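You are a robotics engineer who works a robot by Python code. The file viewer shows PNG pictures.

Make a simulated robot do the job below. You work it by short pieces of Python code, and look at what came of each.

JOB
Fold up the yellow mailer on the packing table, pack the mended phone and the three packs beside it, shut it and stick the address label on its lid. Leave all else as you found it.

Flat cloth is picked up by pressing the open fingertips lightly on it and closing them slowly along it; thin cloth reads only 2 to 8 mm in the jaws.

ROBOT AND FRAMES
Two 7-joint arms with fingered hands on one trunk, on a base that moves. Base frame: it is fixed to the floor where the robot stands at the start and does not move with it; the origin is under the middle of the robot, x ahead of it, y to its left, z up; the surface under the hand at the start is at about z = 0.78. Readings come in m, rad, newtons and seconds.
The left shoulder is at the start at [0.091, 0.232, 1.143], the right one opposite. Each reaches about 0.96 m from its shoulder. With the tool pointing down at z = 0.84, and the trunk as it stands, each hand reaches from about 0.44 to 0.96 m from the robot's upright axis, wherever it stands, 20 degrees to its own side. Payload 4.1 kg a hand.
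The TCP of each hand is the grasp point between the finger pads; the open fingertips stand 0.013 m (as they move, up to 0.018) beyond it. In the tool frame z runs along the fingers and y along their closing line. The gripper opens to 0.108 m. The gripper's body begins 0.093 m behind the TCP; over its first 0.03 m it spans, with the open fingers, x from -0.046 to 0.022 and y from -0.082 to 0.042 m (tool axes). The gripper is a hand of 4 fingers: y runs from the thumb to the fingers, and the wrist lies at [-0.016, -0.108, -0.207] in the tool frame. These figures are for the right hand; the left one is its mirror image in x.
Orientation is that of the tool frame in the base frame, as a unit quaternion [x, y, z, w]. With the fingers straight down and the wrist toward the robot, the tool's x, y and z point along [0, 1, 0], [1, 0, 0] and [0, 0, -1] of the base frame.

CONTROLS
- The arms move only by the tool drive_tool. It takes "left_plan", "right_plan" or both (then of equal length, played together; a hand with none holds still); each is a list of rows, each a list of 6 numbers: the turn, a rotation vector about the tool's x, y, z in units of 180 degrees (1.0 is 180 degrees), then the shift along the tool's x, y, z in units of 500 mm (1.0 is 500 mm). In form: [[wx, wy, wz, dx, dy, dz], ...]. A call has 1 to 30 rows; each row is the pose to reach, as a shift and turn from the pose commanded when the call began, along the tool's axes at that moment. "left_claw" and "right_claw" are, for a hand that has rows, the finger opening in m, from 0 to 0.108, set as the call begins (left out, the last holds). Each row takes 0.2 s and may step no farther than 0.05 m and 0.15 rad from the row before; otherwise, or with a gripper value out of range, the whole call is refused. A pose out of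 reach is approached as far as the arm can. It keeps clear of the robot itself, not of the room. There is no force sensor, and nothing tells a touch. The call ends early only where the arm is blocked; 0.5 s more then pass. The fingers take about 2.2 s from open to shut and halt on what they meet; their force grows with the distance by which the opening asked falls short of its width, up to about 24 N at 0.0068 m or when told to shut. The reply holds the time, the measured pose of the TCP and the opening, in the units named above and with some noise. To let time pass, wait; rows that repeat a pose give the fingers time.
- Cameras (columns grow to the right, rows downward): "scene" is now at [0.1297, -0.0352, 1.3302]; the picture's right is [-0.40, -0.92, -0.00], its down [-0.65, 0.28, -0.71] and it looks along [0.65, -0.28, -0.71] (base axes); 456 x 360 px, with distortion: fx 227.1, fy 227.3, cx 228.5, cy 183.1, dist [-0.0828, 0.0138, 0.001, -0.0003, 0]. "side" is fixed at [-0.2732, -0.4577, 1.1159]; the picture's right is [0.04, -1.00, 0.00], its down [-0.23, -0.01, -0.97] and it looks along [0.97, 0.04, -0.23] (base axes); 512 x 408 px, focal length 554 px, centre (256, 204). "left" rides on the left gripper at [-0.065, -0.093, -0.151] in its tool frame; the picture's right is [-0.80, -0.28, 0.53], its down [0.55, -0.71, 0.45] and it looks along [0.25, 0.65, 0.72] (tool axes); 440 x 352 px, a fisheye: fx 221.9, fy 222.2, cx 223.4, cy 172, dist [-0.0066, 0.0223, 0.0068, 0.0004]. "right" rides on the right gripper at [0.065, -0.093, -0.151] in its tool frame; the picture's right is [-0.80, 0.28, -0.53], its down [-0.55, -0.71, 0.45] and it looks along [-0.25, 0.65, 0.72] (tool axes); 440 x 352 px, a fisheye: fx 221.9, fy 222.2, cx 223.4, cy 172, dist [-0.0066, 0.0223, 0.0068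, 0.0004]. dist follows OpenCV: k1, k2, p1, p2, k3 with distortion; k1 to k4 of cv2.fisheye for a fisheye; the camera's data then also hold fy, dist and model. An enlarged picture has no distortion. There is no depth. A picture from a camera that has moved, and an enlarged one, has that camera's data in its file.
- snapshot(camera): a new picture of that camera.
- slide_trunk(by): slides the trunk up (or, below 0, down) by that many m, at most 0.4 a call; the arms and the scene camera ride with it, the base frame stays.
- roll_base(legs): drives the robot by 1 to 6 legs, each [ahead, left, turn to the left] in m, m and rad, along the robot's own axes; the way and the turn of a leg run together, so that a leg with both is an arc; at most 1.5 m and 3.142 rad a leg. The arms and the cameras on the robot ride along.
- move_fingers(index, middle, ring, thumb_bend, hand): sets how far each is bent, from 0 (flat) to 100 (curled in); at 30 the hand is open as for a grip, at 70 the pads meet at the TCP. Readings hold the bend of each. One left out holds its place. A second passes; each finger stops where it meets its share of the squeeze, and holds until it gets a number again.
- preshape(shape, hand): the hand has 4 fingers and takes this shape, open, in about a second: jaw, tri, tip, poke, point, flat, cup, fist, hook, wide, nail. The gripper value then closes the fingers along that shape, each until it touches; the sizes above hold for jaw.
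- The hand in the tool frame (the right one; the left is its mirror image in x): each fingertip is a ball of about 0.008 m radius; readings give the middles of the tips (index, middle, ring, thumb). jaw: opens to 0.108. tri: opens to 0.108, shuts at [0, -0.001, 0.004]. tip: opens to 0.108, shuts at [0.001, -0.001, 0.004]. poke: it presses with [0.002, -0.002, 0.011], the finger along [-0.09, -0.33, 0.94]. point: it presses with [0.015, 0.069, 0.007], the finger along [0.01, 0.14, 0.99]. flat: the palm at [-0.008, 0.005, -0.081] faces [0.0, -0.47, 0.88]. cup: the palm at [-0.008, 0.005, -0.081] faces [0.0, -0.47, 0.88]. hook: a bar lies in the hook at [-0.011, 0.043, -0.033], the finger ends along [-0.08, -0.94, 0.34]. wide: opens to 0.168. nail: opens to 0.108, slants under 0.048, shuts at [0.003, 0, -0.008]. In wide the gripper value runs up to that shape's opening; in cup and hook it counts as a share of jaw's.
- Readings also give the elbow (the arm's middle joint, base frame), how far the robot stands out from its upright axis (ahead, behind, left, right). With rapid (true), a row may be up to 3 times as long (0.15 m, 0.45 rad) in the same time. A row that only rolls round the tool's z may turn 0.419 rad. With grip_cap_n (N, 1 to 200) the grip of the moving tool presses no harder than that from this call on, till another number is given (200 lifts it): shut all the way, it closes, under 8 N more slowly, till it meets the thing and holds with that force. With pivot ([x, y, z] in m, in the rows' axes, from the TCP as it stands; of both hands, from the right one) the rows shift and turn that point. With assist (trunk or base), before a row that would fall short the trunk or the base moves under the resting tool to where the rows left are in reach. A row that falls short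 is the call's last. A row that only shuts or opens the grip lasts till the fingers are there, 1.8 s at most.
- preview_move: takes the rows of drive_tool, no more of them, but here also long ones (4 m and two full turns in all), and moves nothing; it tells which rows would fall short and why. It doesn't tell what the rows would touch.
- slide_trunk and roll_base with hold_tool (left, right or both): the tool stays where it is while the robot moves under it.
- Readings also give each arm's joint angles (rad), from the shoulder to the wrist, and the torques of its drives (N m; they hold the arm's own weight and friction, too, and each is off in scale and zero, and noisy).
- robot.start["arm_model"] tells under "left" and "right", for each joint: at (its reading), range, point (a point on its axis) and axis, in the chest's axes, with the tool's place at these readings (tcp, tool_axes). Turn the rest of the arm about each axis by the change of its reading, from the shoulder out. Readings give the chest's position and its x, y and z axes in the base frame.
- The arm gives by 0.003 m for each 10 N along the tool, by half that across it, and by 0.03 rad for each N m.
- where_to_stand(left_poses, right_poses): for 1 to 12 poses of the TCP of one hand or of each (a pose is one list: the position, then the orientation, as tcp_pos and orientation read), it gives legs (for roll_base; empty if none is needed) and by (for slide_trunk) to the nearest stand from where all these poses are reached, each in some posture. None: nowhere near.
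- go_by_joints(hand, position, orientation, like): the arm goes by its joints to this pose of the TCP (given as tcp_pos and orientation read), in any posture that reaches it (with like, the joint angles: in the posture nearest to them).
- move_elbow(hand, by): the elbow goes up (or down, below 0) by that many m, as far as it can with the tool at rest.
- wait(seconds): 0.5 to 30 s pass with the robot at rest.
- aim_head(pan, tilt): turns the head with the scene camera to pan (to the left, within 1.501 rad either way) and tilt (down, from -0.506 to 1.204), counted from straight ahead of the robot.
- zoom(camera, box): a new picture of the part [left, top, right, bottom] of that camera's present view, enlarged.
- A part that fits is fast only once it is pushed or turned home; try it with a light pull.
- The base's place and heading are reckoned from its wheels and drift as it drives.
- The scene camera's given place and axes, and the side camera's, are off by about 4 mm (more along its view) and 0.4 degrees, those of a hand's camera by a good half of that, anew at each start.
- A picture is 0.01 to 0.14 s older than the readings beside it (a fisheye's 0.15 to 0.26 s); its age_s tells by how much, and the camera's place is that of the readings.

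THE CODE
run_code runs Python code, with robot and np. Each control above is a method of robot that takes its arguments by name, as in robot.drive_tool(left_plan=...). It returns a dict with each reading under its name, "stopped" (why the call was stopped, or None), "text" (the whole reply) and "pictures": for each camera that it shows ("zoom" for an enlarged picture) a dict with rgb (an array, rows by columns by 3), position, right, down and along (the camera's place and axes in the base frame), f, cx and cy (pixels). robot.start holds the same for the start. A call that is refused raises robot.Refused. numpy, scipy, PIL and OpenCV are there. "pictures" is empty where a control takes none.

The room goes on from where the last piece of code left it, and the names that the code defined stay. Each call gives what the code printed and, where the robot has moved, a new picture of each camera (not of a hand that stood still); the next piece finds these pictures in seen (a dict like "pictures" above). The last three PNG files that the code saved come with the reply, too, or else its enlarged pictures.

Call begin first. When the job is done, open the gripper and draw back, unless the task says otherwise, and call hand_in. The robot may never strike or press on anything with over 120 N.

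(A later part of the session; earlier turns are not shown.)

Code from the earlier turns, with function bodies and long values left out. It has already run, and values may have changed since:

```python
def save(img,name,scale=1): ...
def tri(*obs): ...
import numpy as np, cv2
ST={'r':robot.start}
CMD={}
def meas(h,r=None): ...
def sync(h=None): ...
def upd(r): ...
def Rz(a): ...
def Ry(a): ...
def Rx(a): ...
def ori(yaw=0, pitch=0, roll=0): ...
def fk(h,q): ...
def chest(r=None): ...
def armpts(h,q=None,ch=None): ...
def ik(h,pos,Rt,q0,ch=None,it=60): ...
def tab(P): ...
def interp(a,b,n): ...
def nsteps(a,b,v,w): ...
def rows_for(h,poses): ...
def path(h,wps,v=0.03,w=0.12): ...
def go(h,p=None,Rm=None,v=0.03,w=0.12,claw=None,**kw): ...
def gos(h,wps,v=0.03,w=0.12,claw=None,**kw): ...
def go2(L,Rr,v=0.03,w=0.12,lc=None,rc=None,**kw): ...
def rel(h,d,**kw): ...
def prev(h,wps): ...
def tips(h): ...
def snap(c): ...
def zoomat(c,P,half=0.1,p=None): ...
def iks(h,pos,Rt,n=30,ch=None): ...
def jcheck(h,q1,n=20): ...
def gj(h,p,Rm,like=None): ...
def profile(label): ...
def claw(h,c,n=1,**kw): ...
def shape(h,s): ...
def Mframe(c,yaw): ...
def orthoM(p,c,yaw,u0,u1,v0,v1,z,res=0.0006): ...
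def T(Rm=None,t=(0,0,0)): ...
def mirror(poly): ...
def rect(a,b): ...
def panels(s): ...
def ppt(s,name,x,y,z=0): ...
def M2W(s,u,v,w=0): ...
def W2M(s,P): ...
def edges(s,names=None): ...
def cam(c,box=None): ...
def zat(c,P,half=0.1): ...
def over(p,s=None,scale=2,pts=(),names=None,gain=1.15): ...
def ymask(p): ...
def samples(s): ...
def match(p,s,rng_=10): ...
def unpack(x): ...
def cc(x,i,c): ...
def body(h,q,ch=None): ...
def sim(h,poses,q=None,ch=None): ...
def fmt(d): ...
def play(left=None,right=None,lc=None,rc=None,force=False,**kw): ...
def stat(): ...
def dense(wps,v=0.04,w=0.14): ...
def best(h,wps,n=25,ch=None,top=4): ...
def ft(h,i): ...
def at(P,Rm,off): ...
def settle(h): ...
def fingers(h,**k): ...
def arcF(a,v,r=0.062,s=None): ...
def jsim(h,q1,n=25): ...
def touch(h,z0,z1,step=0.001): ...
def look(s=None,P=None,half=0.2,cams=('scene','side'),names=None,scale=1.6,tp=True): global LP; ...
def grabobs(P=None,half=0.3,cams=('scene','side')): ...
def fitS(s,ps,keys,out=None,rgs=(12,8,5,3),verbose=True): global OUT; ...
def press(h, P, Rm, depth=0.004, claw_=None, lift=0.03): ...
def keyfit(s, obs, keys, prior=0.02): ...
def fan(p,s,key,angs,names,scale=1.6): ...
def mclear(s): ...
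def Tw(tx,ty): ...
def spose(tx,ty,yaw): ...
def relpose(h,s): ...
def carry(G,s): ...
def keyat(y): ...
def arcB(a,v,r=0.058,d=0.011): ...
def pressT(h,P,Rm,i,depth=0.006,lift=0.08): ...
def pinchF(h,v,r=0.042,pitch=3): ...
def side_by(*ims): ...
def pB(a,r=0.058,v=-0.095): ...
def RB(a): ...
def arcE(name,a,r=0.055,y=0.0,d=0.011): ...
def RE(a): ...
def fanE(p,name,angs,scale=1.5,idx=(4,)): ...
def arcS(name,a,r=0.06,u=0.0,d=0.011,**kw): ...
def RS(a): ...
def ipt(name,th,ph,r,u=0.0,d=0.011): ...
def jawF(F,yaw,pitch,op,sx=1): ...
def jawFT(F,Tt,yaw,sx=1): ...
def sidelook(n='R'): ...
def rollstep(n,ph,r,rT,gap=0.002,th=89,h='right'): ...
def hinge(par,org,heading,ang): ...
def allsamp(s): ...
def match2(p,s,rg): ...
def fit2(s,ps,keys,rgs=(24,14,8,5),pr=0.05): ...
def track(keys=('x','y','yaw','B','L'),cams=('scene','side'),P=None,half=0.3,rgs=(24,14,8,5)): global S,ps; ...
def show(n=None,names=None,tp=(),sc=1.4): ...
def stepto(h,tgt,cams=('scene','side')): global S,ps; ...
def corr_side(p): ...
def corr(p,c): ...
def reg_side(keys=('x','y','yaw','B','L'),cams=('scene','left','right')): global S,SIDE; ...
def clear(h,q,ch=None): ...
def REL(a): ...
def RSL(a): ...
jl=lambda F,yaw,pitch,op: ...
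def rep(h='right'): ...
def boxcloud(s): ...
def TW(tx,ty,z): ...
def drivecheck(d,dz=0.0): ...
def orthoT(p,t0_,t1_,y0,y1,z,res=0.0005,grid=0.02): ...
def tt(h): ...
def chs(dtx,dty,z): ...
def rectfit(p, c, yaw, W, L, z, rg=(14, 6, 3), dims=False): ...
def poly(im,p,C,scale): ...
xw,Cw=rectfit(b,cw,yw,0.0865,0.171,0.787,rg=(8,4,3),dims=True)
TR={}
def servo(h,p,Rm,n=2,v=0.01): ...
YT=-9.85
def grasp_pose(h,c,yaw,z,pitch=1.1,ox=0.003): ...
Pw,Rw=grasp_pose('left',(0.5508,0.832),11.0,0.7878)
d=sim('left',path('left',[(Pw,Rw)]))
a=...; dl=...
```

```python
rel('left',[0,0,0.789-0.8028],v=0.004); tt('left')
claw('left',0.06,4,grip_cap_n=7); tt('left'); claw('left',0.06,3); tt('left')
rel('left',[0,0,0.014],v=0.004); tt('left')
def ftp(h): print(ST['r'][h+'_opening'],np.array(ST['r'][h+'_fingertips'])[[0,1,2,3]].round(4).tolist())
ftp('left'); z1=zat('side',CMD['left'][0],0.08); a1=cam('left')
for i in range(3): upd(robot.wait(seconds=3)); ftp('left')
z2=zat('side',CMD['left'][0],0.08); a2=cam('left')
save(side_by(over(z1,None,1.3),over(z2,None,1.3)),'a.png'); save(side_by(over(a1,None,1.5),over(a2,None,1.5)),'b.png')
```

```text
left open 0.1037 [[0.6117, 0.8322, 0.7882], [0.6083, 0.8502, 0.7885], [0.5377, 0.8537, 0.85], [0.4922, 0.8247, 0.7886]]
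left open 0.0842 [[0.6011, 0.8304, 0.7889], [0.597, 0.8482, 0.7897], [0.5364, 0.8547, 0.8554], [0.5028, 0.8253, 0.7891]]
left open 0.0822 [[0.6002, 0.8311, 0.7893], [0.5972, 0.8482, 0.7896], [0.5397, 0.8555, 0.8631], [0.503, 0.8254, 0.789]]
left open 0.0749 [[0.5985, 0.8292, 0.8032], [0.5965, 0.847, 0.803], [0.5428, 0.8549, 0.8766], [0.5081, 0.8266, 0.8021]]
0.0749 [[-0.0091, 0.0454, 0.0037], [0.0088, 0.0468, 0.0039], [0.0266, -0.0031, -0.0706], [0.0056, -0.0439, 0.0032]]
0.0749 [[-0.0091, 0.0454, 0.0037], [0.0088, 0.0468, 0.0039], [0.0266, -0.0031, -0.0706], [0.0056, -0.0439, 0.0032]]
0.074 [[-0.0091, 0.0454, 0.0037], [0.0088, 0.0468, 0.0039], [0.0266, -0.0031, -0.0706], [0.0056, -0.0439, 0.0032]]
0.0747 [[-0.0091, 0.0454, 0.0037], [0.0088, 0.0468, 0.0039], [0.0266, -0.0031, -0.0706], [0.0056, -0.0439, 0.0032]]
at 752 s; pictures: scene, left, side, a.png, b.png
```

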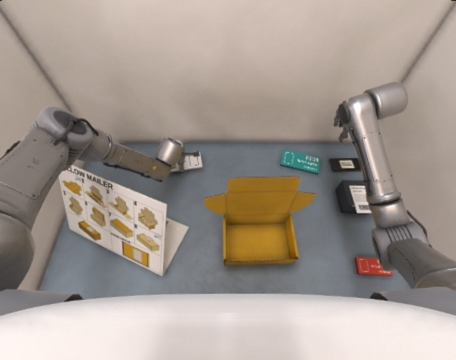

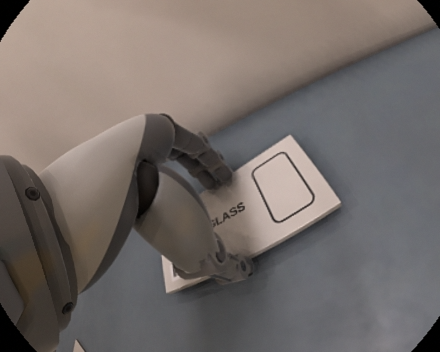

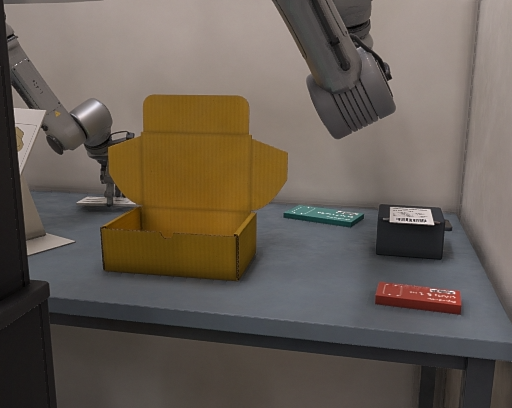

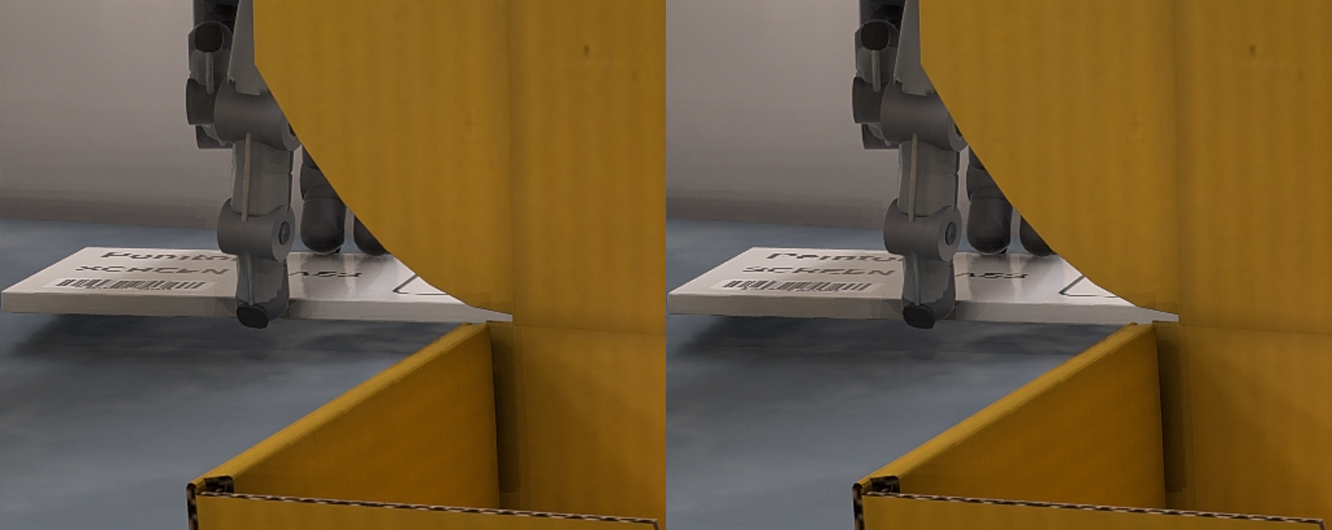

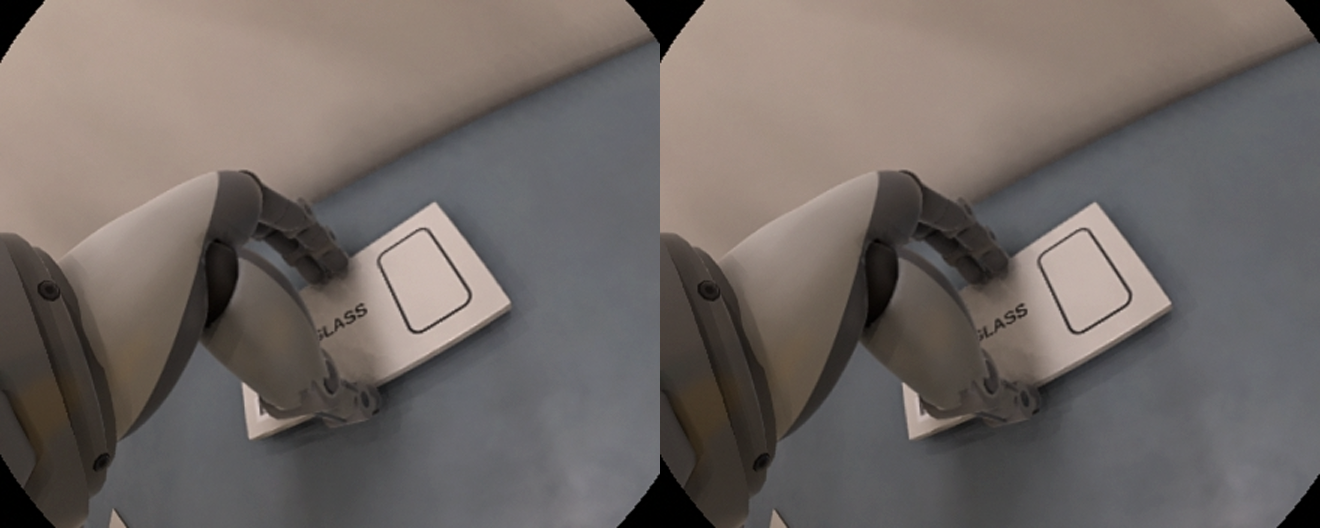

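```python
c0,C0=chest(); print(c0)
Pg,Rg=grasp_pose('right',(0.5645,0.3097),-17.4,0.7885)
for ty_ in (0.50,0.55):
    Pq,Rq=grasp_pose('right',(0.545,ty_),0,0.7885)
    d=sim('right',path('right',[(Pg+[0,0,0.15],Rg),(Pg,Rg),(Pg+[0,0,0.02],Rg),(Pq+[0,0,0.02],Rq),(Pq,Rq)])); print(ty_,'R',fmt(d),armpts('right',d['q'])[3].round(2))
    Pl,Rl=grasp_pose('left',(0.548,ty_),0,0.803)
    d=sim('left',path('left',[(CMD['left'][0]+[0,0,0.015],None),(Pl+[0,0,0.012],Rl),(Pl,Rl)])); print(ty_,'L',fmt(d),armpts('left',d['q'])[3].round(2))
    r=best('right',[(Pg+[0,0,0.15],Rg),(Pg,Rg),(Pq,Rq)],n=14,top=2)
```

```text
[ 0.3304 -0.1241  1.3872]
0.5 R err 0.000 lim 0.464 wall 0.096 board -0.022 table 0.072 q [ 0.5   0.06 -0.44  0.98 -0.1  -0.81  0.64] [ 0.56 -0.4   1.06]
0.5 L err 0.010 lim 0.020 wall 0.109 board -0.012 table 0.091 q [ 1.16 -0.31 -2.55  0.35  1.35 -0.53  1.68] [ 0.69 -0.13  1.19]
right q0 [ 1.38  0.88 -2.19  1.48  0.51 -0.63  2.11] elb [ 0.66 -0.63  1.38] err 0.000 lim 0.374 wall 0.096 board 0.031 table 0.072 q [ 1.14  0.44 -2.15  1.09  0.32 -0.55  2.13]
right q0 [ 0.63  0.7  -0.81  1.44  0.35 -1.12  1.13] elb [ 0.56 -0.61  1.16] err 0.000 lim 0.730 wall 0.096 board -0.022 table 0.072 q [ 0.64  0.33 -1.02  1.04  0.13 -0.79  1.12]
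0.55 R err 0.000 lim 0.389 wall 0.096 board -0.026 table 0.072 q [ 0.54 -0.01 -0.46  0.9  -0.18 -0.81  0.73] [ 0.58 -0.37  1.07]
0.55 L err 0.000 lim 0.321 wall 0.109 board 0.020 table 0.086 q [ 1.18 -0.08 -2.2   0.66  0.84 -0.63  1.85] [ 0.75 -0.07  1.21]
right q0 [ 0.93  0.91 -1.41  1.48  0.5  -0.92  1.55] elb [ 0.59 -0.66  1.27] err 0.000 lim 0.760 wall 0.090 board -0.021 table 0.072 q [ 0.87  0.36 -1.53  1.02  0.28 -0.75  1.55]
right q0 [ 0.52  0.42 -0.37  1.39  0.13 -1.22  0.75] elb [ 0.55 -0.53  1.1 ] err 0.000 lim 0.459 wall 0.096 board -0.026 table 0.072 q [ 0.56  0.06 -0.61  0.92 -0.1  -0.82  0.84]
at 752 s; pictures: none, as the robot has not moved
```

```python
for z_ in (1.387,1.33):
  for tx_,ty_ in ((0.555,0.56),(0.555,0.60)):
    print('--',z_,tx_,ty_)
    Pq,Rq=grasp_pose('right',(tx_,ty_),0,0.7885)
    r=best('right',[(Pg+[0,0,0.15],Rg),(Pg,Rg),(Pq,Rq)],n=24,top=1,ch=chs(0,0,z_))
    Pl,Rl=grasp_pose('left',(tx_,ty_),0,0.7885)
    r=best('left',[CMD['left'],(Pl,Rl)],n=24,top=1,ch=chs(0,0,z_))
```

```text
-- 1.387 0.555 0.56
right q0 [ 1.23  0.93 -1.92  1.49  0.54 -0.74  1.9 ] elb [ 0.64 -0.65  1.35] err 0.000 lim 0.620 wall 0.096 board 0.011 table 0.072 q [ 1.07  0.33 -1.95  0.98  0.42 -0.63  1.88]
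left q0 [ 1.09  0.55 -2.01  1.16  0.38 -0.68  2.08] elb [0.8  0.15 1.24] err 0.000 lim 0.266 wall 0.102 board 0.004 table 0.072 q [ 1.08 -0.14 -2.09  0.46  0.84 -0.58  1.67]
-- 1.387 0.555 0.6
right q0 [ 1.16  0.93 -1.8   1.49  0.54 -0.78  1.81] elb [ 0.63 -0.65  1.33] err 0.000 lim 0.645 wall 0.096 board -0.007 table 0.072 q [ 1.04  0.24 -1.85  0.91  0.44 -0.67  1.78]
left q0 [ 1.11  0.53 -1.71  0.93 -2.44  0.64 -1.64] elb [0.81 0.14 1.25] err 0.000 lim 0.299 wall 0.102 board 0.061 table 0.072 q [ 1.12 -0.02 -1.59  0.33 -2.29  0.57 -2.03]
-- 1.33 0.555 0.56
right q0 [ 1.37  0.97 -1.75  1.3  -2.14  0.74 -1.8 ] elb [ 0.64 -0.64  1.34] err 0.000 lim 0.501 wall 0.096 board 0.056 table 0.072 q [ 1.23  0.4  -1.74  0.95 -2.34  0.66 -1.75]
left q0 [ 1.11  0.66 -1.86  1.36  0.42 -0.81  1.94] elb [0.8  0.19 1.21] err 0.000 lim 0.468 wall 0.102 board 0.027 table 0.072 q [ 1.18  0.07 -1.88  0.87  0.64 -0.8   1.75]
-- 1.33 0.555 0.6
right q0 [ 1.18  0.99 -1.43  1.31 -2.24  0.87 -1.94] elb [ 0.62 -0.66  1.3 ] err 0.000 lim 0.378 wall 0.090 board 0.034 table 0.072 q [ 1.12  0.34 -1.46  0.91 -2.48  0.78 -1.9 ]
left q0 [ 1.28  0.62 -2.17  1.36  0.44 -0.7   2.2 ] elb [0.83 0.16 1.25] err 0.000 lim 0.399 wall 0.102 board 0.059 table 0.072 q [ 1.31  0.14 -2.16  1.02  0.7  -0.69  2.  ]
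at 752 s; pictures: none, as the robot has not moved
```

```python
upd(robot.slide_trunk(by=-0.05,hold_tool='left')); sync(); ftp('left'); stat()
go('right',Pg+[0,0,0.2],Rg,v=0.03,claw=0.106); stat()
upd(robot.move_elbow(hand='right',by=0.3)); sync('right'); stat()
Pq,Rq=grasp_pose('right',(0.555,0.56),0,0.7885)
d=sim('right',path('right',[(Pg,Rg),(Pg+[0,0,0.02],Rg),(Pq+[0,0,0.02],Rq),(Pq,Rq)])); print('R',fmt(d),armpts('right',d['q'])[3].round(2)); ftp('right')
```

```text
0.074 [[-0.0091, 0.0454, 0.0037], [0.0088, 0.0468, 0.0039], [0.0266, -0.0031, -0.0706], [0.0056, -0.0439, 0.0032]]
left [ 1.0709 -0.057   0.8059] err [0. 0. 0.] rot [0. 0. 0.] tri 0.074 q [ 1.27  0.61 -2.17  1.35  0.42 -0.7   2.22] elb [0.82 0.15 1.26] clr [0.11 0.06 0.09]
right [ 0.9131 -0.6108  0.999 ] err [0. 0. 0.] rot [0. 0. 0.] jaw 0.0507 q [ 0.41  0.46 -0.08  1.82  0.27 -1.55  0.44] elb [ 0.51 -0.56  1.04] clr [0.17 0.11 0.18]
left [ 1.0717 -0.0558  0.806 ] err [0.8 1.2 0.1] rot [ 0.  -0.  -0.2] tri 0.0747 q [ 1.27  0.61 -2.17  1.35  0.42 -0.7   2.22] elb [0.82 0.15 1.26] clr [0.11 0.06 0.09]
right [ 0.9946 -0.567   0.9925] err [-0.7  1.8  0.2] rot [-0.1  0.2  0.1] jaw 0.1042 q [ 0.58  0.35 -0.18  1.56  0.1  -1.49  0.6 ] elb [ 0.58 -0.51  1.06] clr [0.1  0.05 0.2 ]
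left [ 1.0704 -0.0578  0.8059] err [-0.5 -0.8  0. ] rot [ 0.1 -0.1 -0.2] tri 0.0735 q [ 1.26  0.61 -2.17  1.34  0.42 -0.7   2.22] elb [0.82 0.15 1.26] clr [0.11 0.06 0.09]
right [ 0.9965 -0.5677  0.9913] err [0. 0. 0.] rot [0. 0. 0.] jaw 0.1042 q [ 1.33  1.06 -1.81  1.7   0.68 -0.88  1.74] elb [ 0.61 -0.67  1.36] clr [0.08 0.16 0.28]
R err 0.000 lim 0.716 wall 0.085 board 0.013 table 0.072 q [ 1.11  0.42 -1.85  1.17  0.43 -0.75  1.81] [ 0.7  -0.5   1.19]
0.1042 [[0.008, 0.0593, 0.005], [-0.0089, 0.0613, 0.0039], [-0.0271, 0.0612, 0.0], [-0.0066, -0.06, 0.0015]]
at 757 s; pictures: scene, right, side
```

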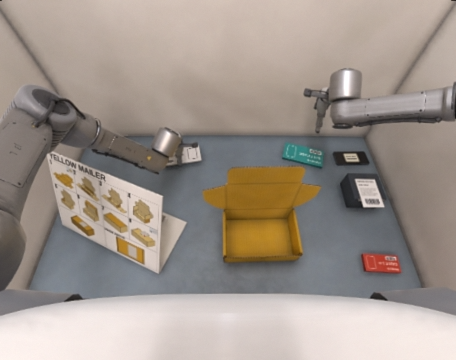

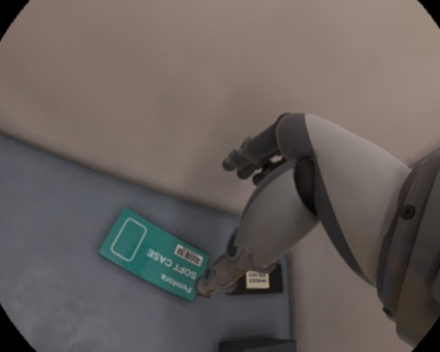

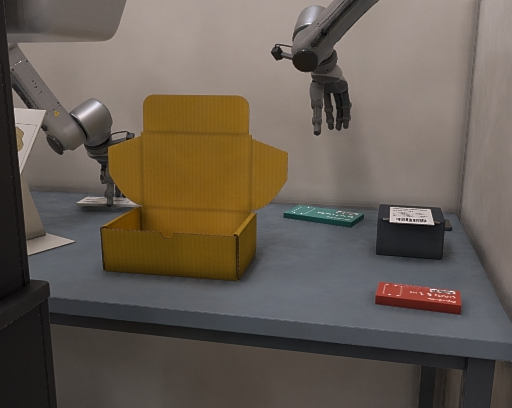

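```python
b1=zat('scene',TW(0.565,0.31,0.796),0.12); xg,Cg=rectfit(b1,(0.5645,0.3097),-17.4,0.088,0.167,0.796,rg=(5,3,2),dims=True)
b2=zat('scene',TW(0.549,0.106,0.79),0.12); xp,Cp=rectfit(b2,(0.549,0.106),1.5,0.070,0.148,0.790,rg=(6,3,2),dims=True)
b3=zat('scene',TW(0.12,0.125,0.80),0.12); xr,Cr=rectfit(b3,(0.12,0.125),0,0.058,0.125,0.803,rg=(14,8,4,2),dims=True)
b4=zat('scene',TW(0.38,0.125,0.86),0.13)
save(np.vstack([side_by(poly(over(b1,None,1.4),b1,Cg,1.4),poly(over(b2,None,1.4),b2,Cp,1.4)),side_by(poly(over(b3,None,1.4),b3,Cr,1.4),over(b4,None,1.4))]),'a.png')
def grasp_pose(h,c,yaw,z,pitch=1.1,ox=0.003,roll=0):
    Rm=ori(yaw+YT,pitch,roll); sx=1 if h=='left' else -1
    return at(TW(c[0],c[1],z),Rm,[sx*ox,0,0.0038])
Pg,Rg=grasp_pose('right',xg[:2],xg[2],0.789,roll=6,ox=0.006)
go('right',Pg+[0,0,0.06],Rg,v=0.03)
upd(robot.move_elbow(hand='right',by=0.06)); sync('right')
dl=servo('right',Pg+[0,0,0.02],Rg); tt('right'); stat()
a=cam('right'); save(poly(over(a,None,2,list(tips('right'))),a,Cg,2),'b.png')
Pq,Rq=grasp_pose('right',(0.555,0.56),0,0.789,roll=6,ox=0.006)
d=sim('right',path('right',[(Pg,Rg),(Pg+[0,0,0.02],Rg),(Pq+[0,0,0.02],Rq),(Pq,Rq)])); print('R',fmt(d),armpts('right',d['q'])[3].round(2))
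```

```text
rect [  0.5623   0.3111 -17.6401   0.0881   0.1669] med mm 0.01
rect [0.5481 0.1015 1.4963 0.0685 0.145 ] med mm 0.18
rect [ 0.1109  0.1284 -5.3291  0.0428  0.1076] med mm 0.25
right open 0.1042 [[0.6228, 0.3067, 0.8116], [0.6195, 0.2899, 0.8109], [0.6137, 0.2724, 0.8128], [0.5046, 0.329, 0.8119]]
left [ 1.071  -0.0576  0.8065] err [ 0.1 -0.6  0.6] rot [ 0.1 -0.1 -0.2] tri 0.0588 q [ 1.27  0.61 -2.17  1.35  0.42 -0.7   2.22] elb [0.82 0.15 1.26] clr [0.11 0.06 0.09]
right [ 0.9947 -0.5643  0.8149] err [ 0.6  0.3 -0.2] rot [ 0.3  0.3 -0.1] jaw 0.1042 q [ 1.2   0.81 -2.14  1.28  0.29 -0.48  2.32] elb [ 0.65 -0.62  1.26] clr [0.1  0.09 0.1 ]
R err 0.000 lim 0.400 wall 0.101 board 0.033 table 0.071 q [ 1.25  0.42 -2.16  1.18  0.36 -0.54  2.23] [ 0.72 -0.49  1.23]
at 763 s; pictures: scene, right, left, side, a.png, b.png
```

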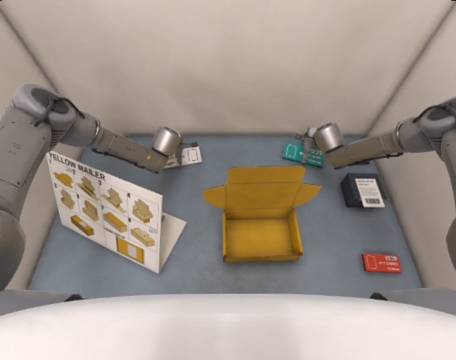

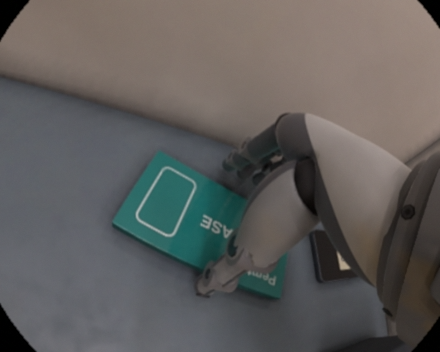

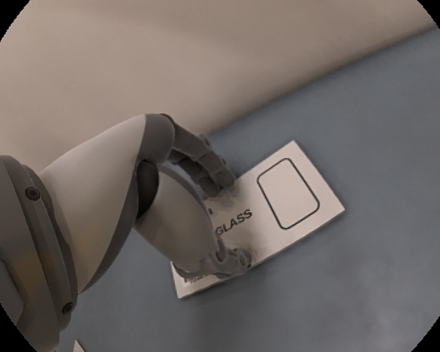

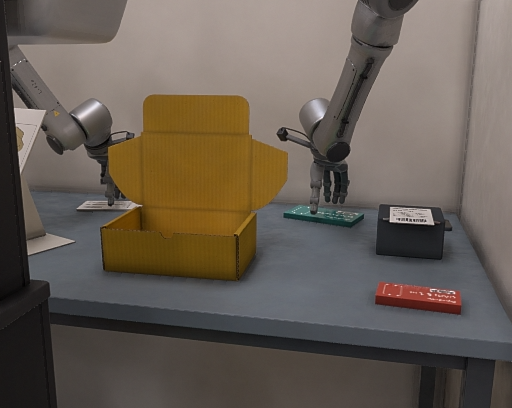

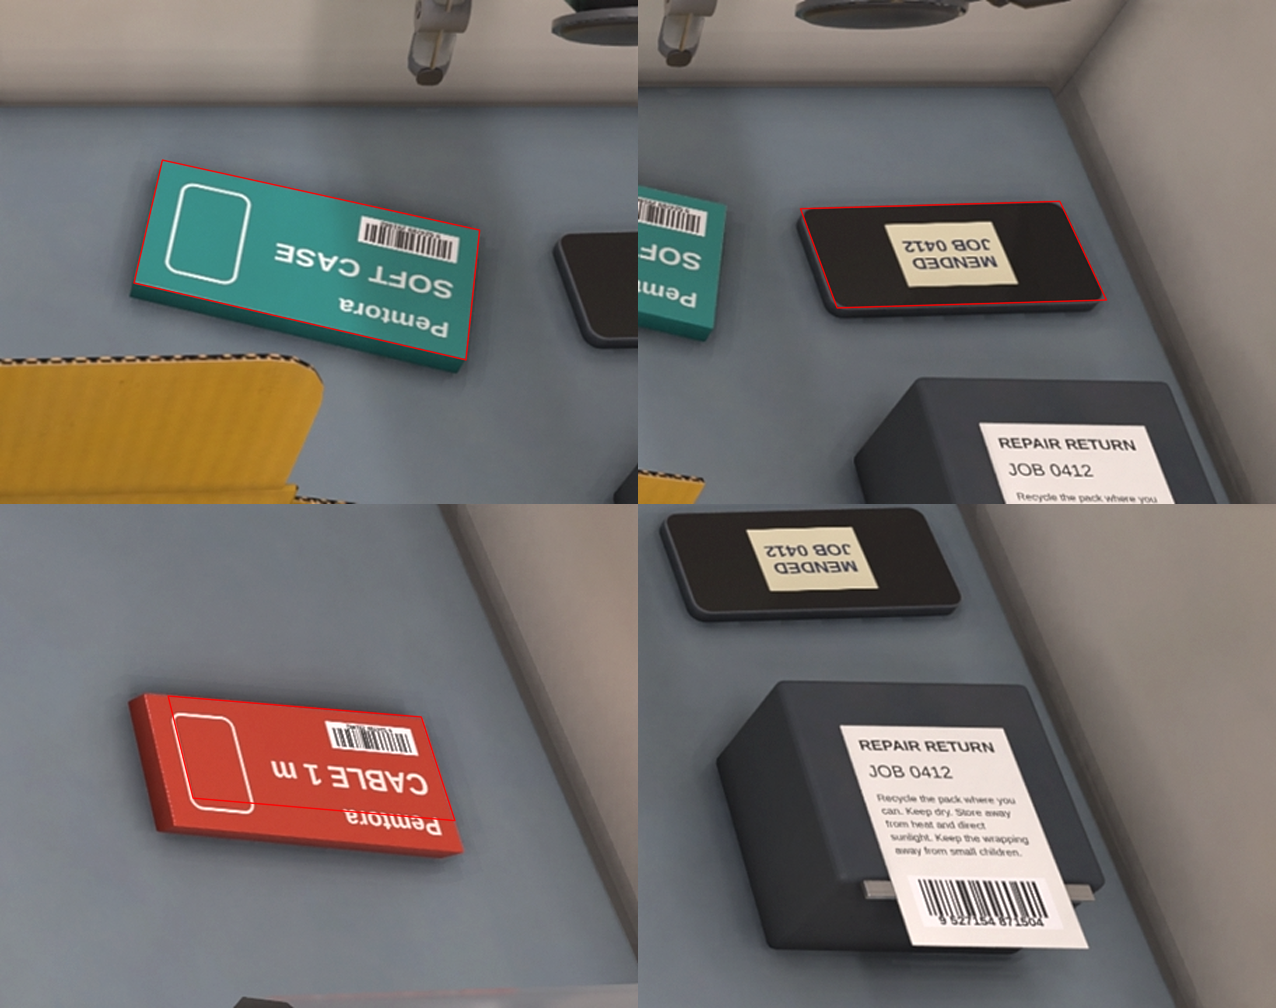

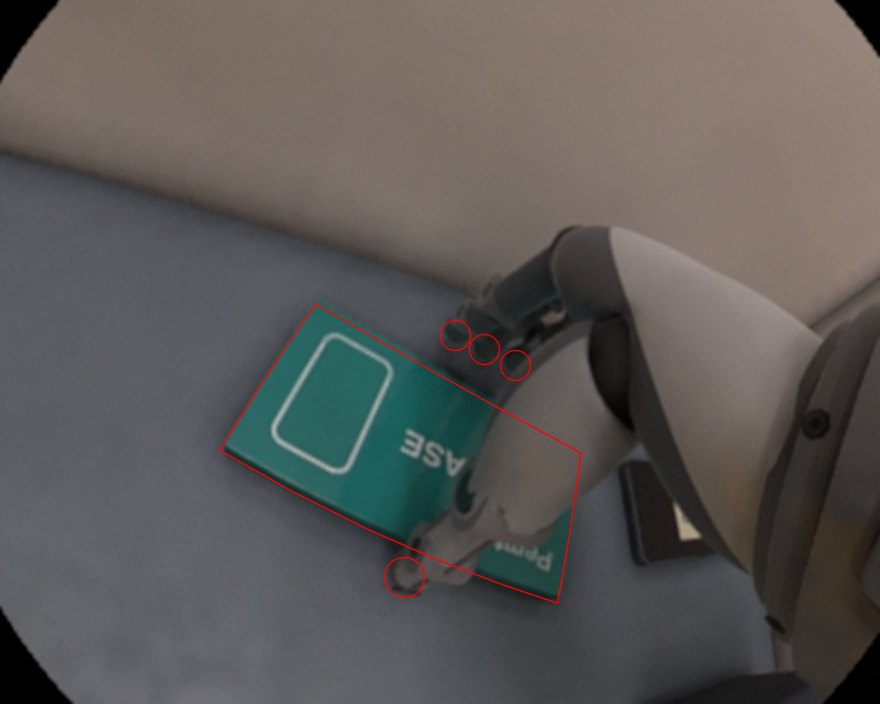

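```python
go('left',CMD['left'][0]+[0,0,0.04],v=0.02,claw=0.104)
rel('right',[0,0,0.789-tips('right')[[0,1,3],2].mean()],v=0.006); tt('right')
claw('right',0.079,4,grip_cap_n=15); claw('right',0.079,2); tt('right'); ftp('right')
rel('right',[0,0,0.014],v=0.004); tt('right'); ftp('right')
z1=zat('side',CMD['right'][0],0.09)
for i in range(3):
    rel('right',[0,0.02,0],v=0.02); rel('right',[0,-0.02,0],v=0.02); ftp('right')
z2=zat('side',CMD['right'][0],0.09)
save(side_by(over(z1,None,1.3),over(z2,None,1.3,list(tips('right')))),'a.png')
```

```text
right open 0.1041 [[0.6203, 0.3056, 0.7887], [0.617, 0.2889, 0.788], [0.6113, 0.2713, 0.79], [0.5022, 0.3279, 0.7888]]
right open 0.0842 [[0.6142, 0.3088, 0.7893], [0.6099, 0.2917, 0.7881], [0.6022, 0.2743, 0.7908], [0.5157, 0.3262, 0.7883]]
0.0842 [[0.0086, 0.0503, 0.0053], [-0.0091, 0.0515, 0.0047], [-0.0276, 0.0495, -0.0001], [-0.0049, -0.0488, 0.0033]]
right open 0.0831 [[0.6131, 0.309, 0.8015], [0.607, 0.2922, 0.8011], [0.601, 0.2745, 0.803], [0.5146, 0.3266, 0.8008]]
0.0831 [[0.0086, 0.0503, 0.0053], [-0.0092, 0.0497, 0.0038], [-0.0276, 0.0495, -0.0001], [-0.0049, -0.0488, 0.0033]]
0.0821 [[0.0081, 0.0496, 0.0045], [-0.0092, 0.0497, 0.0038], [-0.0276, 0.0495, -0.0001], [-0.0049, -0.0488, 0.0033]]
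0.083 [[0.0088, 0.0498, 0.005], [-0.0088, 0.0503, 0.0045], [-0.0274, 0.0493, 0.0012], [-0.0047, -0.0478, 0.0034]]
0.0824 [[0.0101, 0.0502, 0.0054], [-0.0088, 0.0503, 0.0045], [-0.027, 0.0494, -0.0002], [-0.0047, -0.0478, 0.0034]]
at 773 s; pictures: scene, right, left, side, a.png
```

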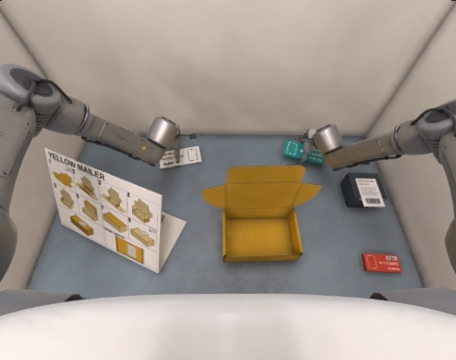

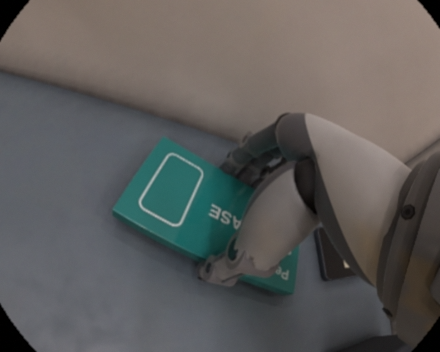

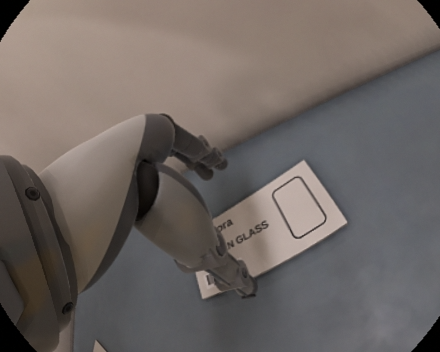

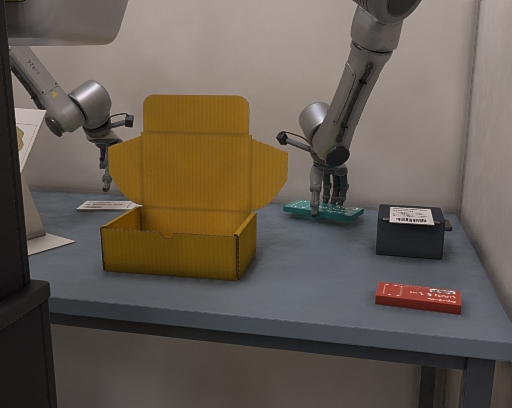

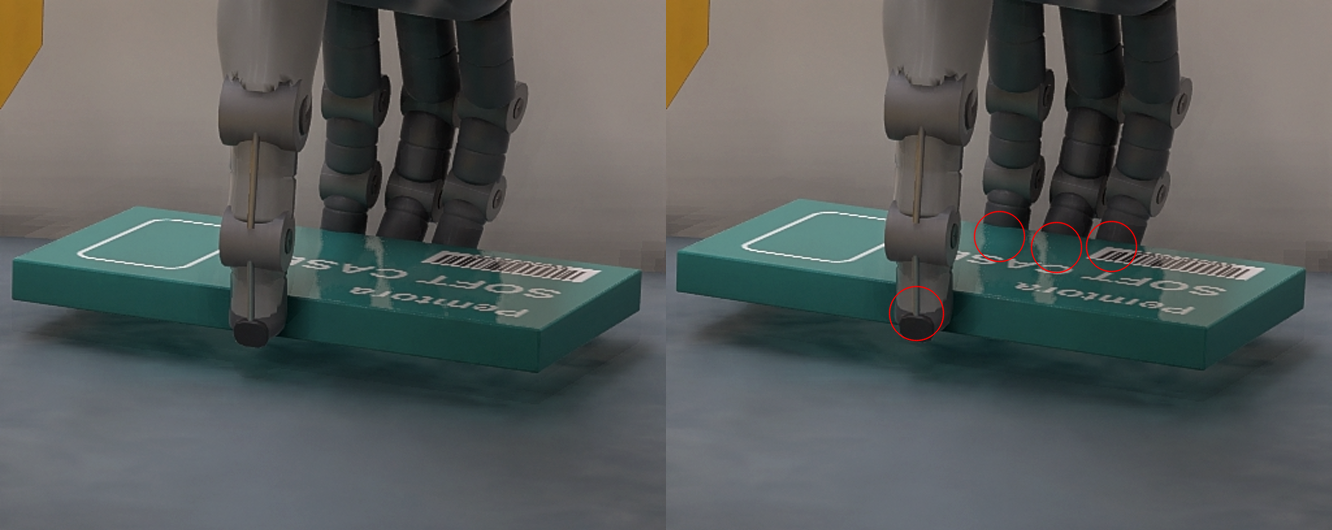

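```python
dl=CMD['right'][0]-(Pg+[0,0,0.014]); print(dl)
gos('right',[(Pq+dl+[0,0,0.014],Rq)],v=0.02); stat(); ftp('right')
rel('right',[0,0,0.7892-tips('right')[[0,1,3],2].mean()],v=0.004); tt('right')
claw('right',0.102,3)
rel('right',[0,0,0.05],v=0.015)
gos('right',[(TW(0.53,0.22,0.93),ori(-10,1,0))],v=0.03); stat()
a=cam('left'); xw,Cw=rectfit(a,(0.551,0.832),11,0.0862,0.1714,0.787,rg=(6,3,2))
b=zat('scene',TW(0.555,0.70,0.79),0.26); xw2,Cw2=rectfit(b,(0.551,0.832),11,0.0862,0.1714,0.787,rg=(6,3,2)); xg,Cg=rectfit(a,(0.555,0.56),0,0.088,0.167,0.796,rg=(8,4,2))
save(side_by(poly(poly(over(a,None,1.5),a,Cw,1.5),a,Cg,1.5),poly(poly(over(b,None,1.47),b,Cw,1.47),b,Cg,1.47)),'a.png')
```

```text
[-0.0005  0.0002 -0.0006]
left [ 1.0703 -0.0563  0.8454] err [-0.6  0.7 -0.5] rot [ 0.  -0.  -0.2] tri 0.1044 q [ 1.35  0.67 -2.18  1.47  0.46 -0.73  2.21] elb [0.83 0.17 1.3 ] clr [0.11 0.09 0.13]
right [ 1.0272 -0.3178  0.8057] err [-0.7 -0.2 -1.1] rot [ 0.1  0.1 -0.1] jaw 0.0838 q [ 1.28  0.45 -2.15  1.25  0.37 -0.57  2.22] elb [ 0.72 -0.5   1.24] clr [0.11 0.04 0.09]
0.0838 [[0.0101, 0.0502, 0.0054], [-0.0088, 0.0503, 0.0045], [-0.027, 0.0494, -0.0002], [-0.0047, -0.0478, 0.0034]]
right open 0.0838 [[0.6032, 0.576, 0.7904], [0.6033, 0.5571, 0.7893], [0.6023, 0.5386, 0.792], [0.5052, 0.5614, 0.7892]]
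left [ 1.0707 -0.057   0.846 ] err [-0.2  0.   0.1] rot [ 0.1 -0.1 -0.2] tri 0.1044 q [ 1.35  0.66 -2.18  1.46  0.45 -0.73  2.21] elb [0.82 0.16 1.29] clr [0.11 0.09 0.13]
right [ 0.9447 -0.6531  0.9285] err [ 0.   0.8 -1.5] rot [ 0.2 -0.2  0.3] jaw 0.1026 q [ 1.38  1.15 -2.24  1.51  0.16 -0.26  2.05] elb [ 0.58 -0.69  1.37] clr [0.05 0.14 0.21]
rect [ 0.5545  0.8321 11.8226  0.0862  0.1714] med mm 0.24
rect [ 0.5549  0.8328 11.9101  0.0862  0.1714] med mm 0.27
rect [0.5558 0.5618 1.8791 0.088  0.167 ] med mm 1.08
at 785 s; pictures: scene, right, side, a.png
```

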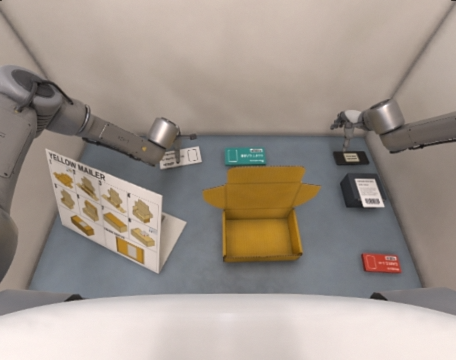

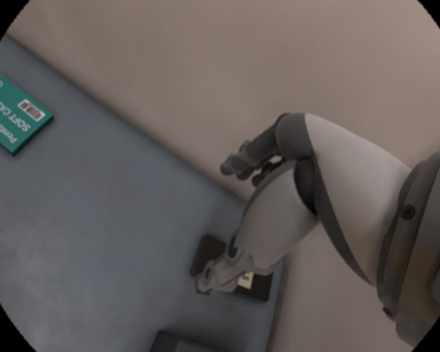

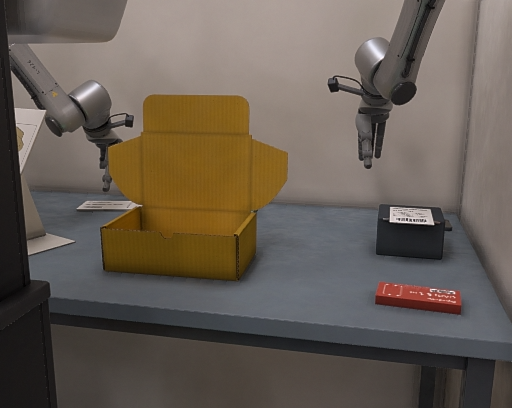

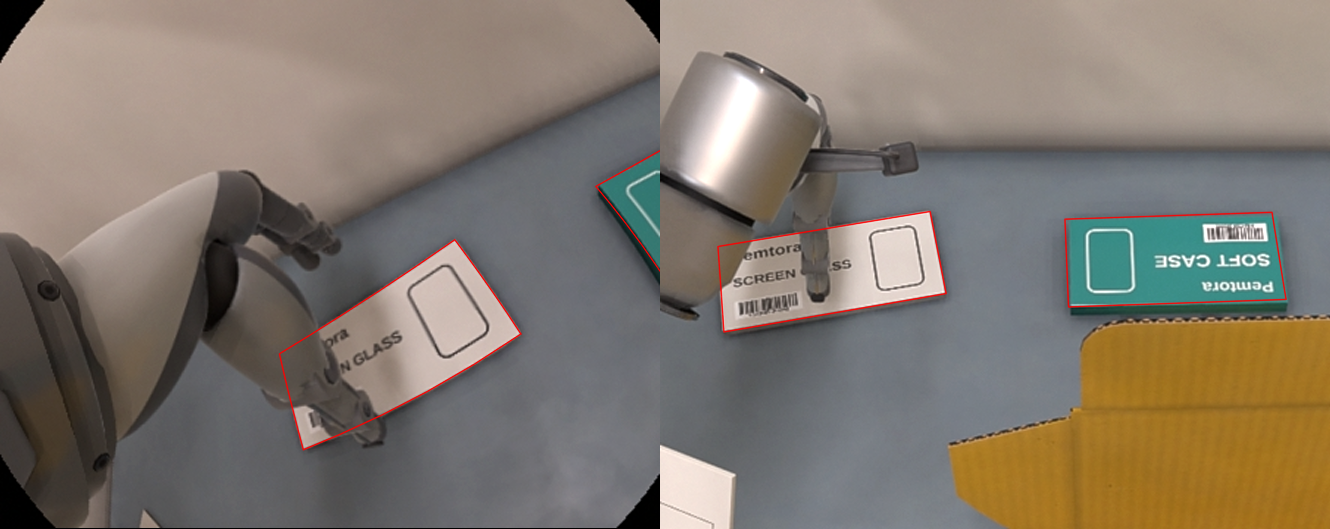

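```python
xg,Cg=rectfit(b,(0.555,0.56),0.5,0.088,0.167,0.796,rg=(5,3,2))
Pw,Rw=grasp_pose('left',xw[:2],xw[2],0.789)
Pl,Rl=grasp_pose('left',xg[:2]+[0.002,0],xg[2],0.789+0.015)
d=sim('left',path('left',[(Pw,Rw),(Pw+[0,0,0.025],Rw),(Pl+[0,0,0.01],Rl),(Pl,Rl)])); print(fmt(d))
dl=servo('left',Pw+[0,0,0.012],Rw); 
rel('left',[0,0,0.7875-tips('left')[[0,1,3],2].mean()],v=0.005); tt('left'); Pc0=CMD['left'][0].copy(); m0=meas('left')[0]
claw('left',0.080,4,grip_cap_n=7); claw('left',0.080,2); tt('left'); ftp('left')
rel('left',[0,0,0.012],v=0.004); tt('left'); ftp('left')
z1=zat('side',CMD['left'][0],0.08); a1=cam('left'); save(side_by(over(z1,None,1.3),over(a1,None,1.5)),'a.png')
```

```text
rect [0.554  0.5592 0.6174 0.088  0.167 ] med mm 0.27
err 0.000 lim 0.382 wall 0.101 board 0.048 table 0.072 q [ 1.32  0.04 -2.17  0.93  0.81 -0.7   1.95]
left open 0.1043 [[0.6149, 0.8304, 0.789], [0.6125, 0.8492, 0.7893], [0.5401, 0.8534, 0.852], [0.4954, 0.823, 0.7885]]
left open 0.0819 [[0.6031, 0.831, 0.7891], [0.6006, 0.8492, 0.7888], [0.5436, 0.8554, 0.8632], [0.5054, 0.8257, 0.7882]]
0.0819 [[-0.0089, 0.0475, 0.0036], [0.0094, 0.0487, 0.0039], [0.0271, -0.005, -0.0711], [0.0056, -0.0493, 0.0033]]
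left open 0.0804 [[0.6034, 0.8292, 0.7999], [0.6007, 0.8485, 0.7992], [0.544, 0.8561, 0.8735], [0.5057, 0.8244, 0.7996]]
0.0804 [[-0.0101, 0.0475, 0.0032], [0.0094, 0.0487, 0.0039], [0.0282, -0.004, -0.0714], [0.0046, -0.0492, 0.0017]]
at 792 s; pictures: scene, left, side, a.png
```

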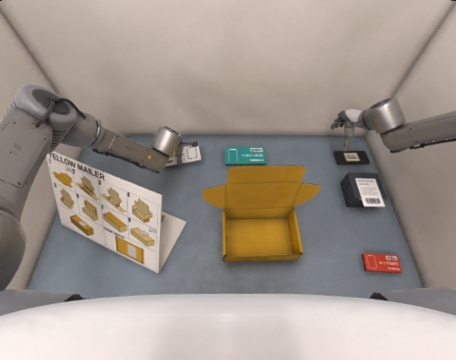

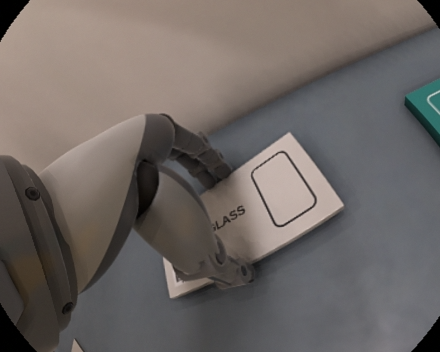

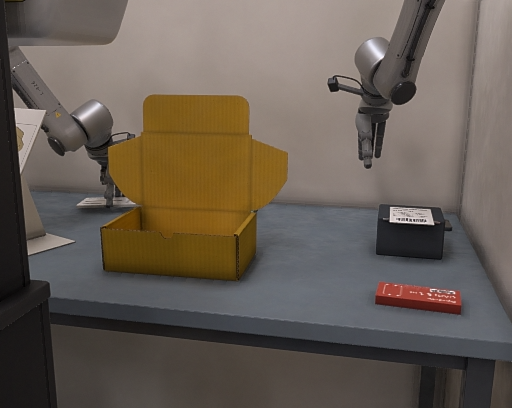

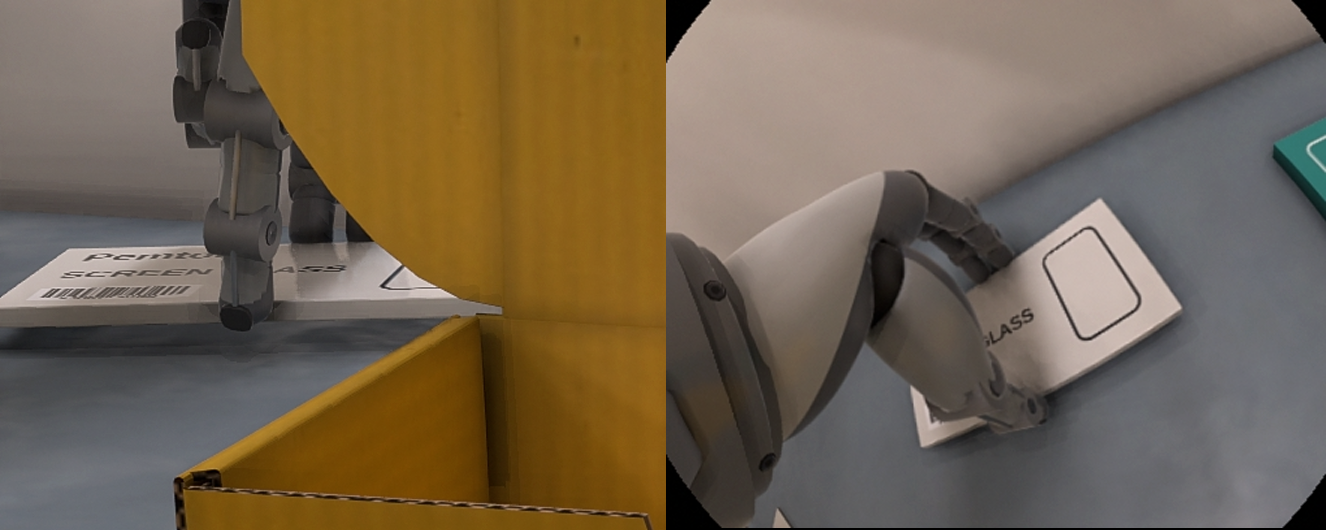

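```python
dl=Pc0-Pw; dl[2]=0; print(dl)
gos('left',[(CMD['left'][0]+[0,0,0.008],None),(Pw+(Pl-Pw)*0.3+dl+[0,0,0.02],None),(Pl+dl+[0,0,0.01],Rl)],v=0.02); ftp('left'); stat()
e=(Pl-meas('left')[0]); e[2]=0; print(e)
rel('left',e+[0,0,0.8042-tips('left')[[0,1,3],2].mean()],v=0.004); tt('left')
a1=cam('left'); save(poly(over(a1,None,2),a1,Cg,2),'a.png')
```

```text
[-0.0007 -0.0002  0.    ]
0.0779 [[-0.0094, 0.0469, 0.0043], [0.0085, 0.047, 0.0036], [0.0268, -0.0079, -0.0603], [0.0048, -0.0466, 0.0022]]
left [ 1.0267 -0.3254  0.8176] err [-0.3  2.  -0.2] rot [ 0.3 -0.1  0.1] tri 0.0779 q [ 1.32  0.1  -2.08  1.    0.74 -0.78  1.93] elb [ 0.79 -0.04  1.22] clr [0.11 0.05 0.1 ]
right [ 0.9446 -0.6528  0.9285] err [-0.1  1.1 -1.5] rot [ 0.2 -0.2  0.3] jaw 0.1026 q [ 1.39  1.15 -2.24  1.52  0.16 -0.26  2.05] elb [ 0.58 -0.69  1.37] clr [0.05 0.14 0.21]
[ 0.001  -0.0018  0.    ]
left open 0.0779 [[0.603, 0.5463, 0.8022], [0.6029, 0.5642, 0.803], [0.5465, 0.5815, 0.8659], [0.5094, 0.5595, 0.8025]]
at 796 s; pictures: scene, left, side, a.png
```

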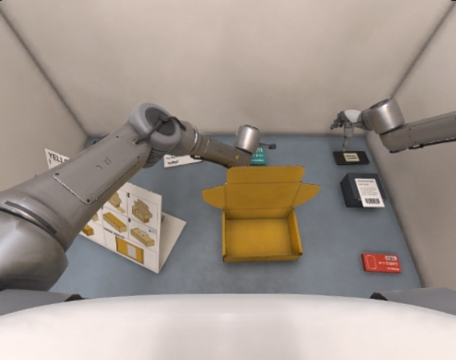

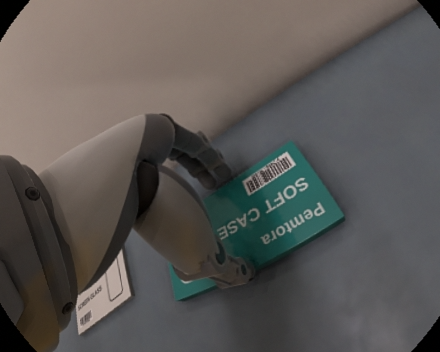

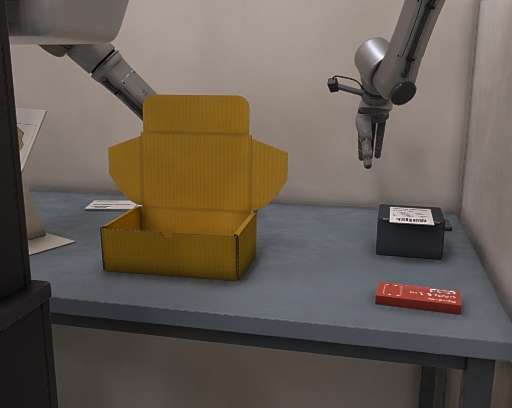

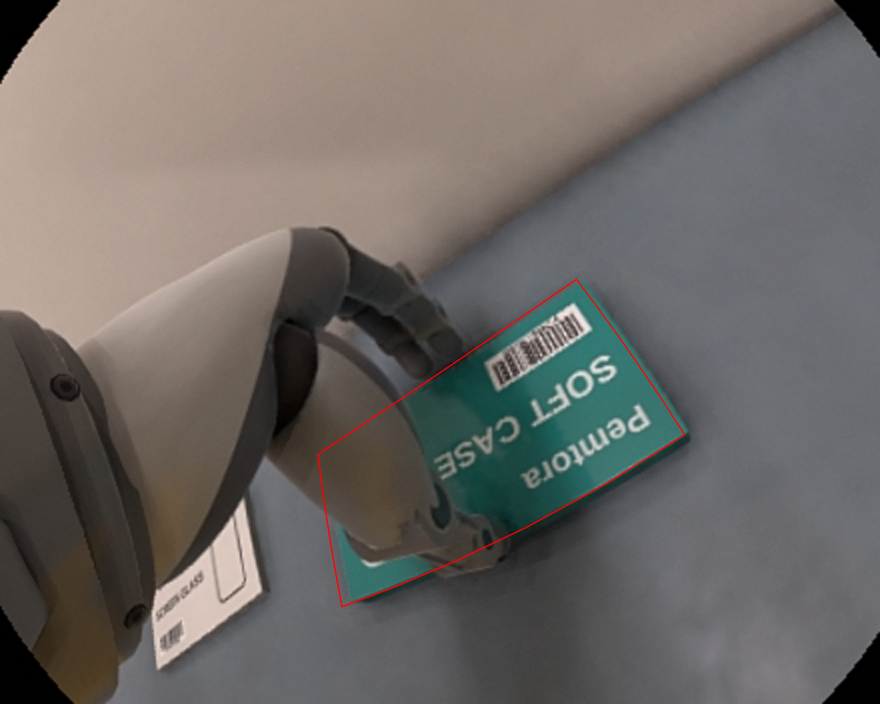

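```python
claw('left',0.104,2); rel('left',[0,0,0.05],v=0.02)
go('left',TW(0.555,0.78,0.85),ori(-2,1.1),v=0.03); stat()
a=cam('left'); b=zat('scene',TW(0.555,0.70,0.79),0.26)
save(side_by(over(a,None,1.5),over(b,None,1.47)),'a.png')
xw,Cw=rectfit(a,(0.555,0.80),8,0.0862,0.1714,0.787,rg=(25,14,6,3,2)); xg,Cg=rectfit(b,xg[:2],xg[2],0.088,0.167,0.796,rg=(5,3,2))
save(side_by(poly(poly(over(a,None,1.5),a,Cw,1.5),a,Cg,1.5),poly(poly(over(b,None,1.47),b,Cw,1.47),b,Cg,1.47)),'a.png')
```

```text
left [ 1.0648 -0.1036  0.8511] err [-0.3  3.   1.1] rot [ 0.2  0.1 -0.3] tri 0.1044 q [ 1.32  0.61 -2.09  1.44  0.49 -0.78  2.09] elb [0.83 0.15 1.28] clr [0.1  0.1  0.13]
right [ 0.9445 -0.653   0.9284] err [-0.2  0.9 -1.6] rot [ 0.2 -0.2  0.3] jaw 0.1026 q [ 1.38  1.15 -2.24  1.51  0.16 -0.26  2.05] elb [ 0.58 -0.69  1.37] clr [0.05 0.14 0.21]
rect [ 0.5631  0.8131 11.918   0.0862  0.1714] med mm 0.33
rect [0.554  0.5591 0.4852 0.088  0.167 ] med mm 0.27
at 801 s; pictures: scene, left, side, a.png
```

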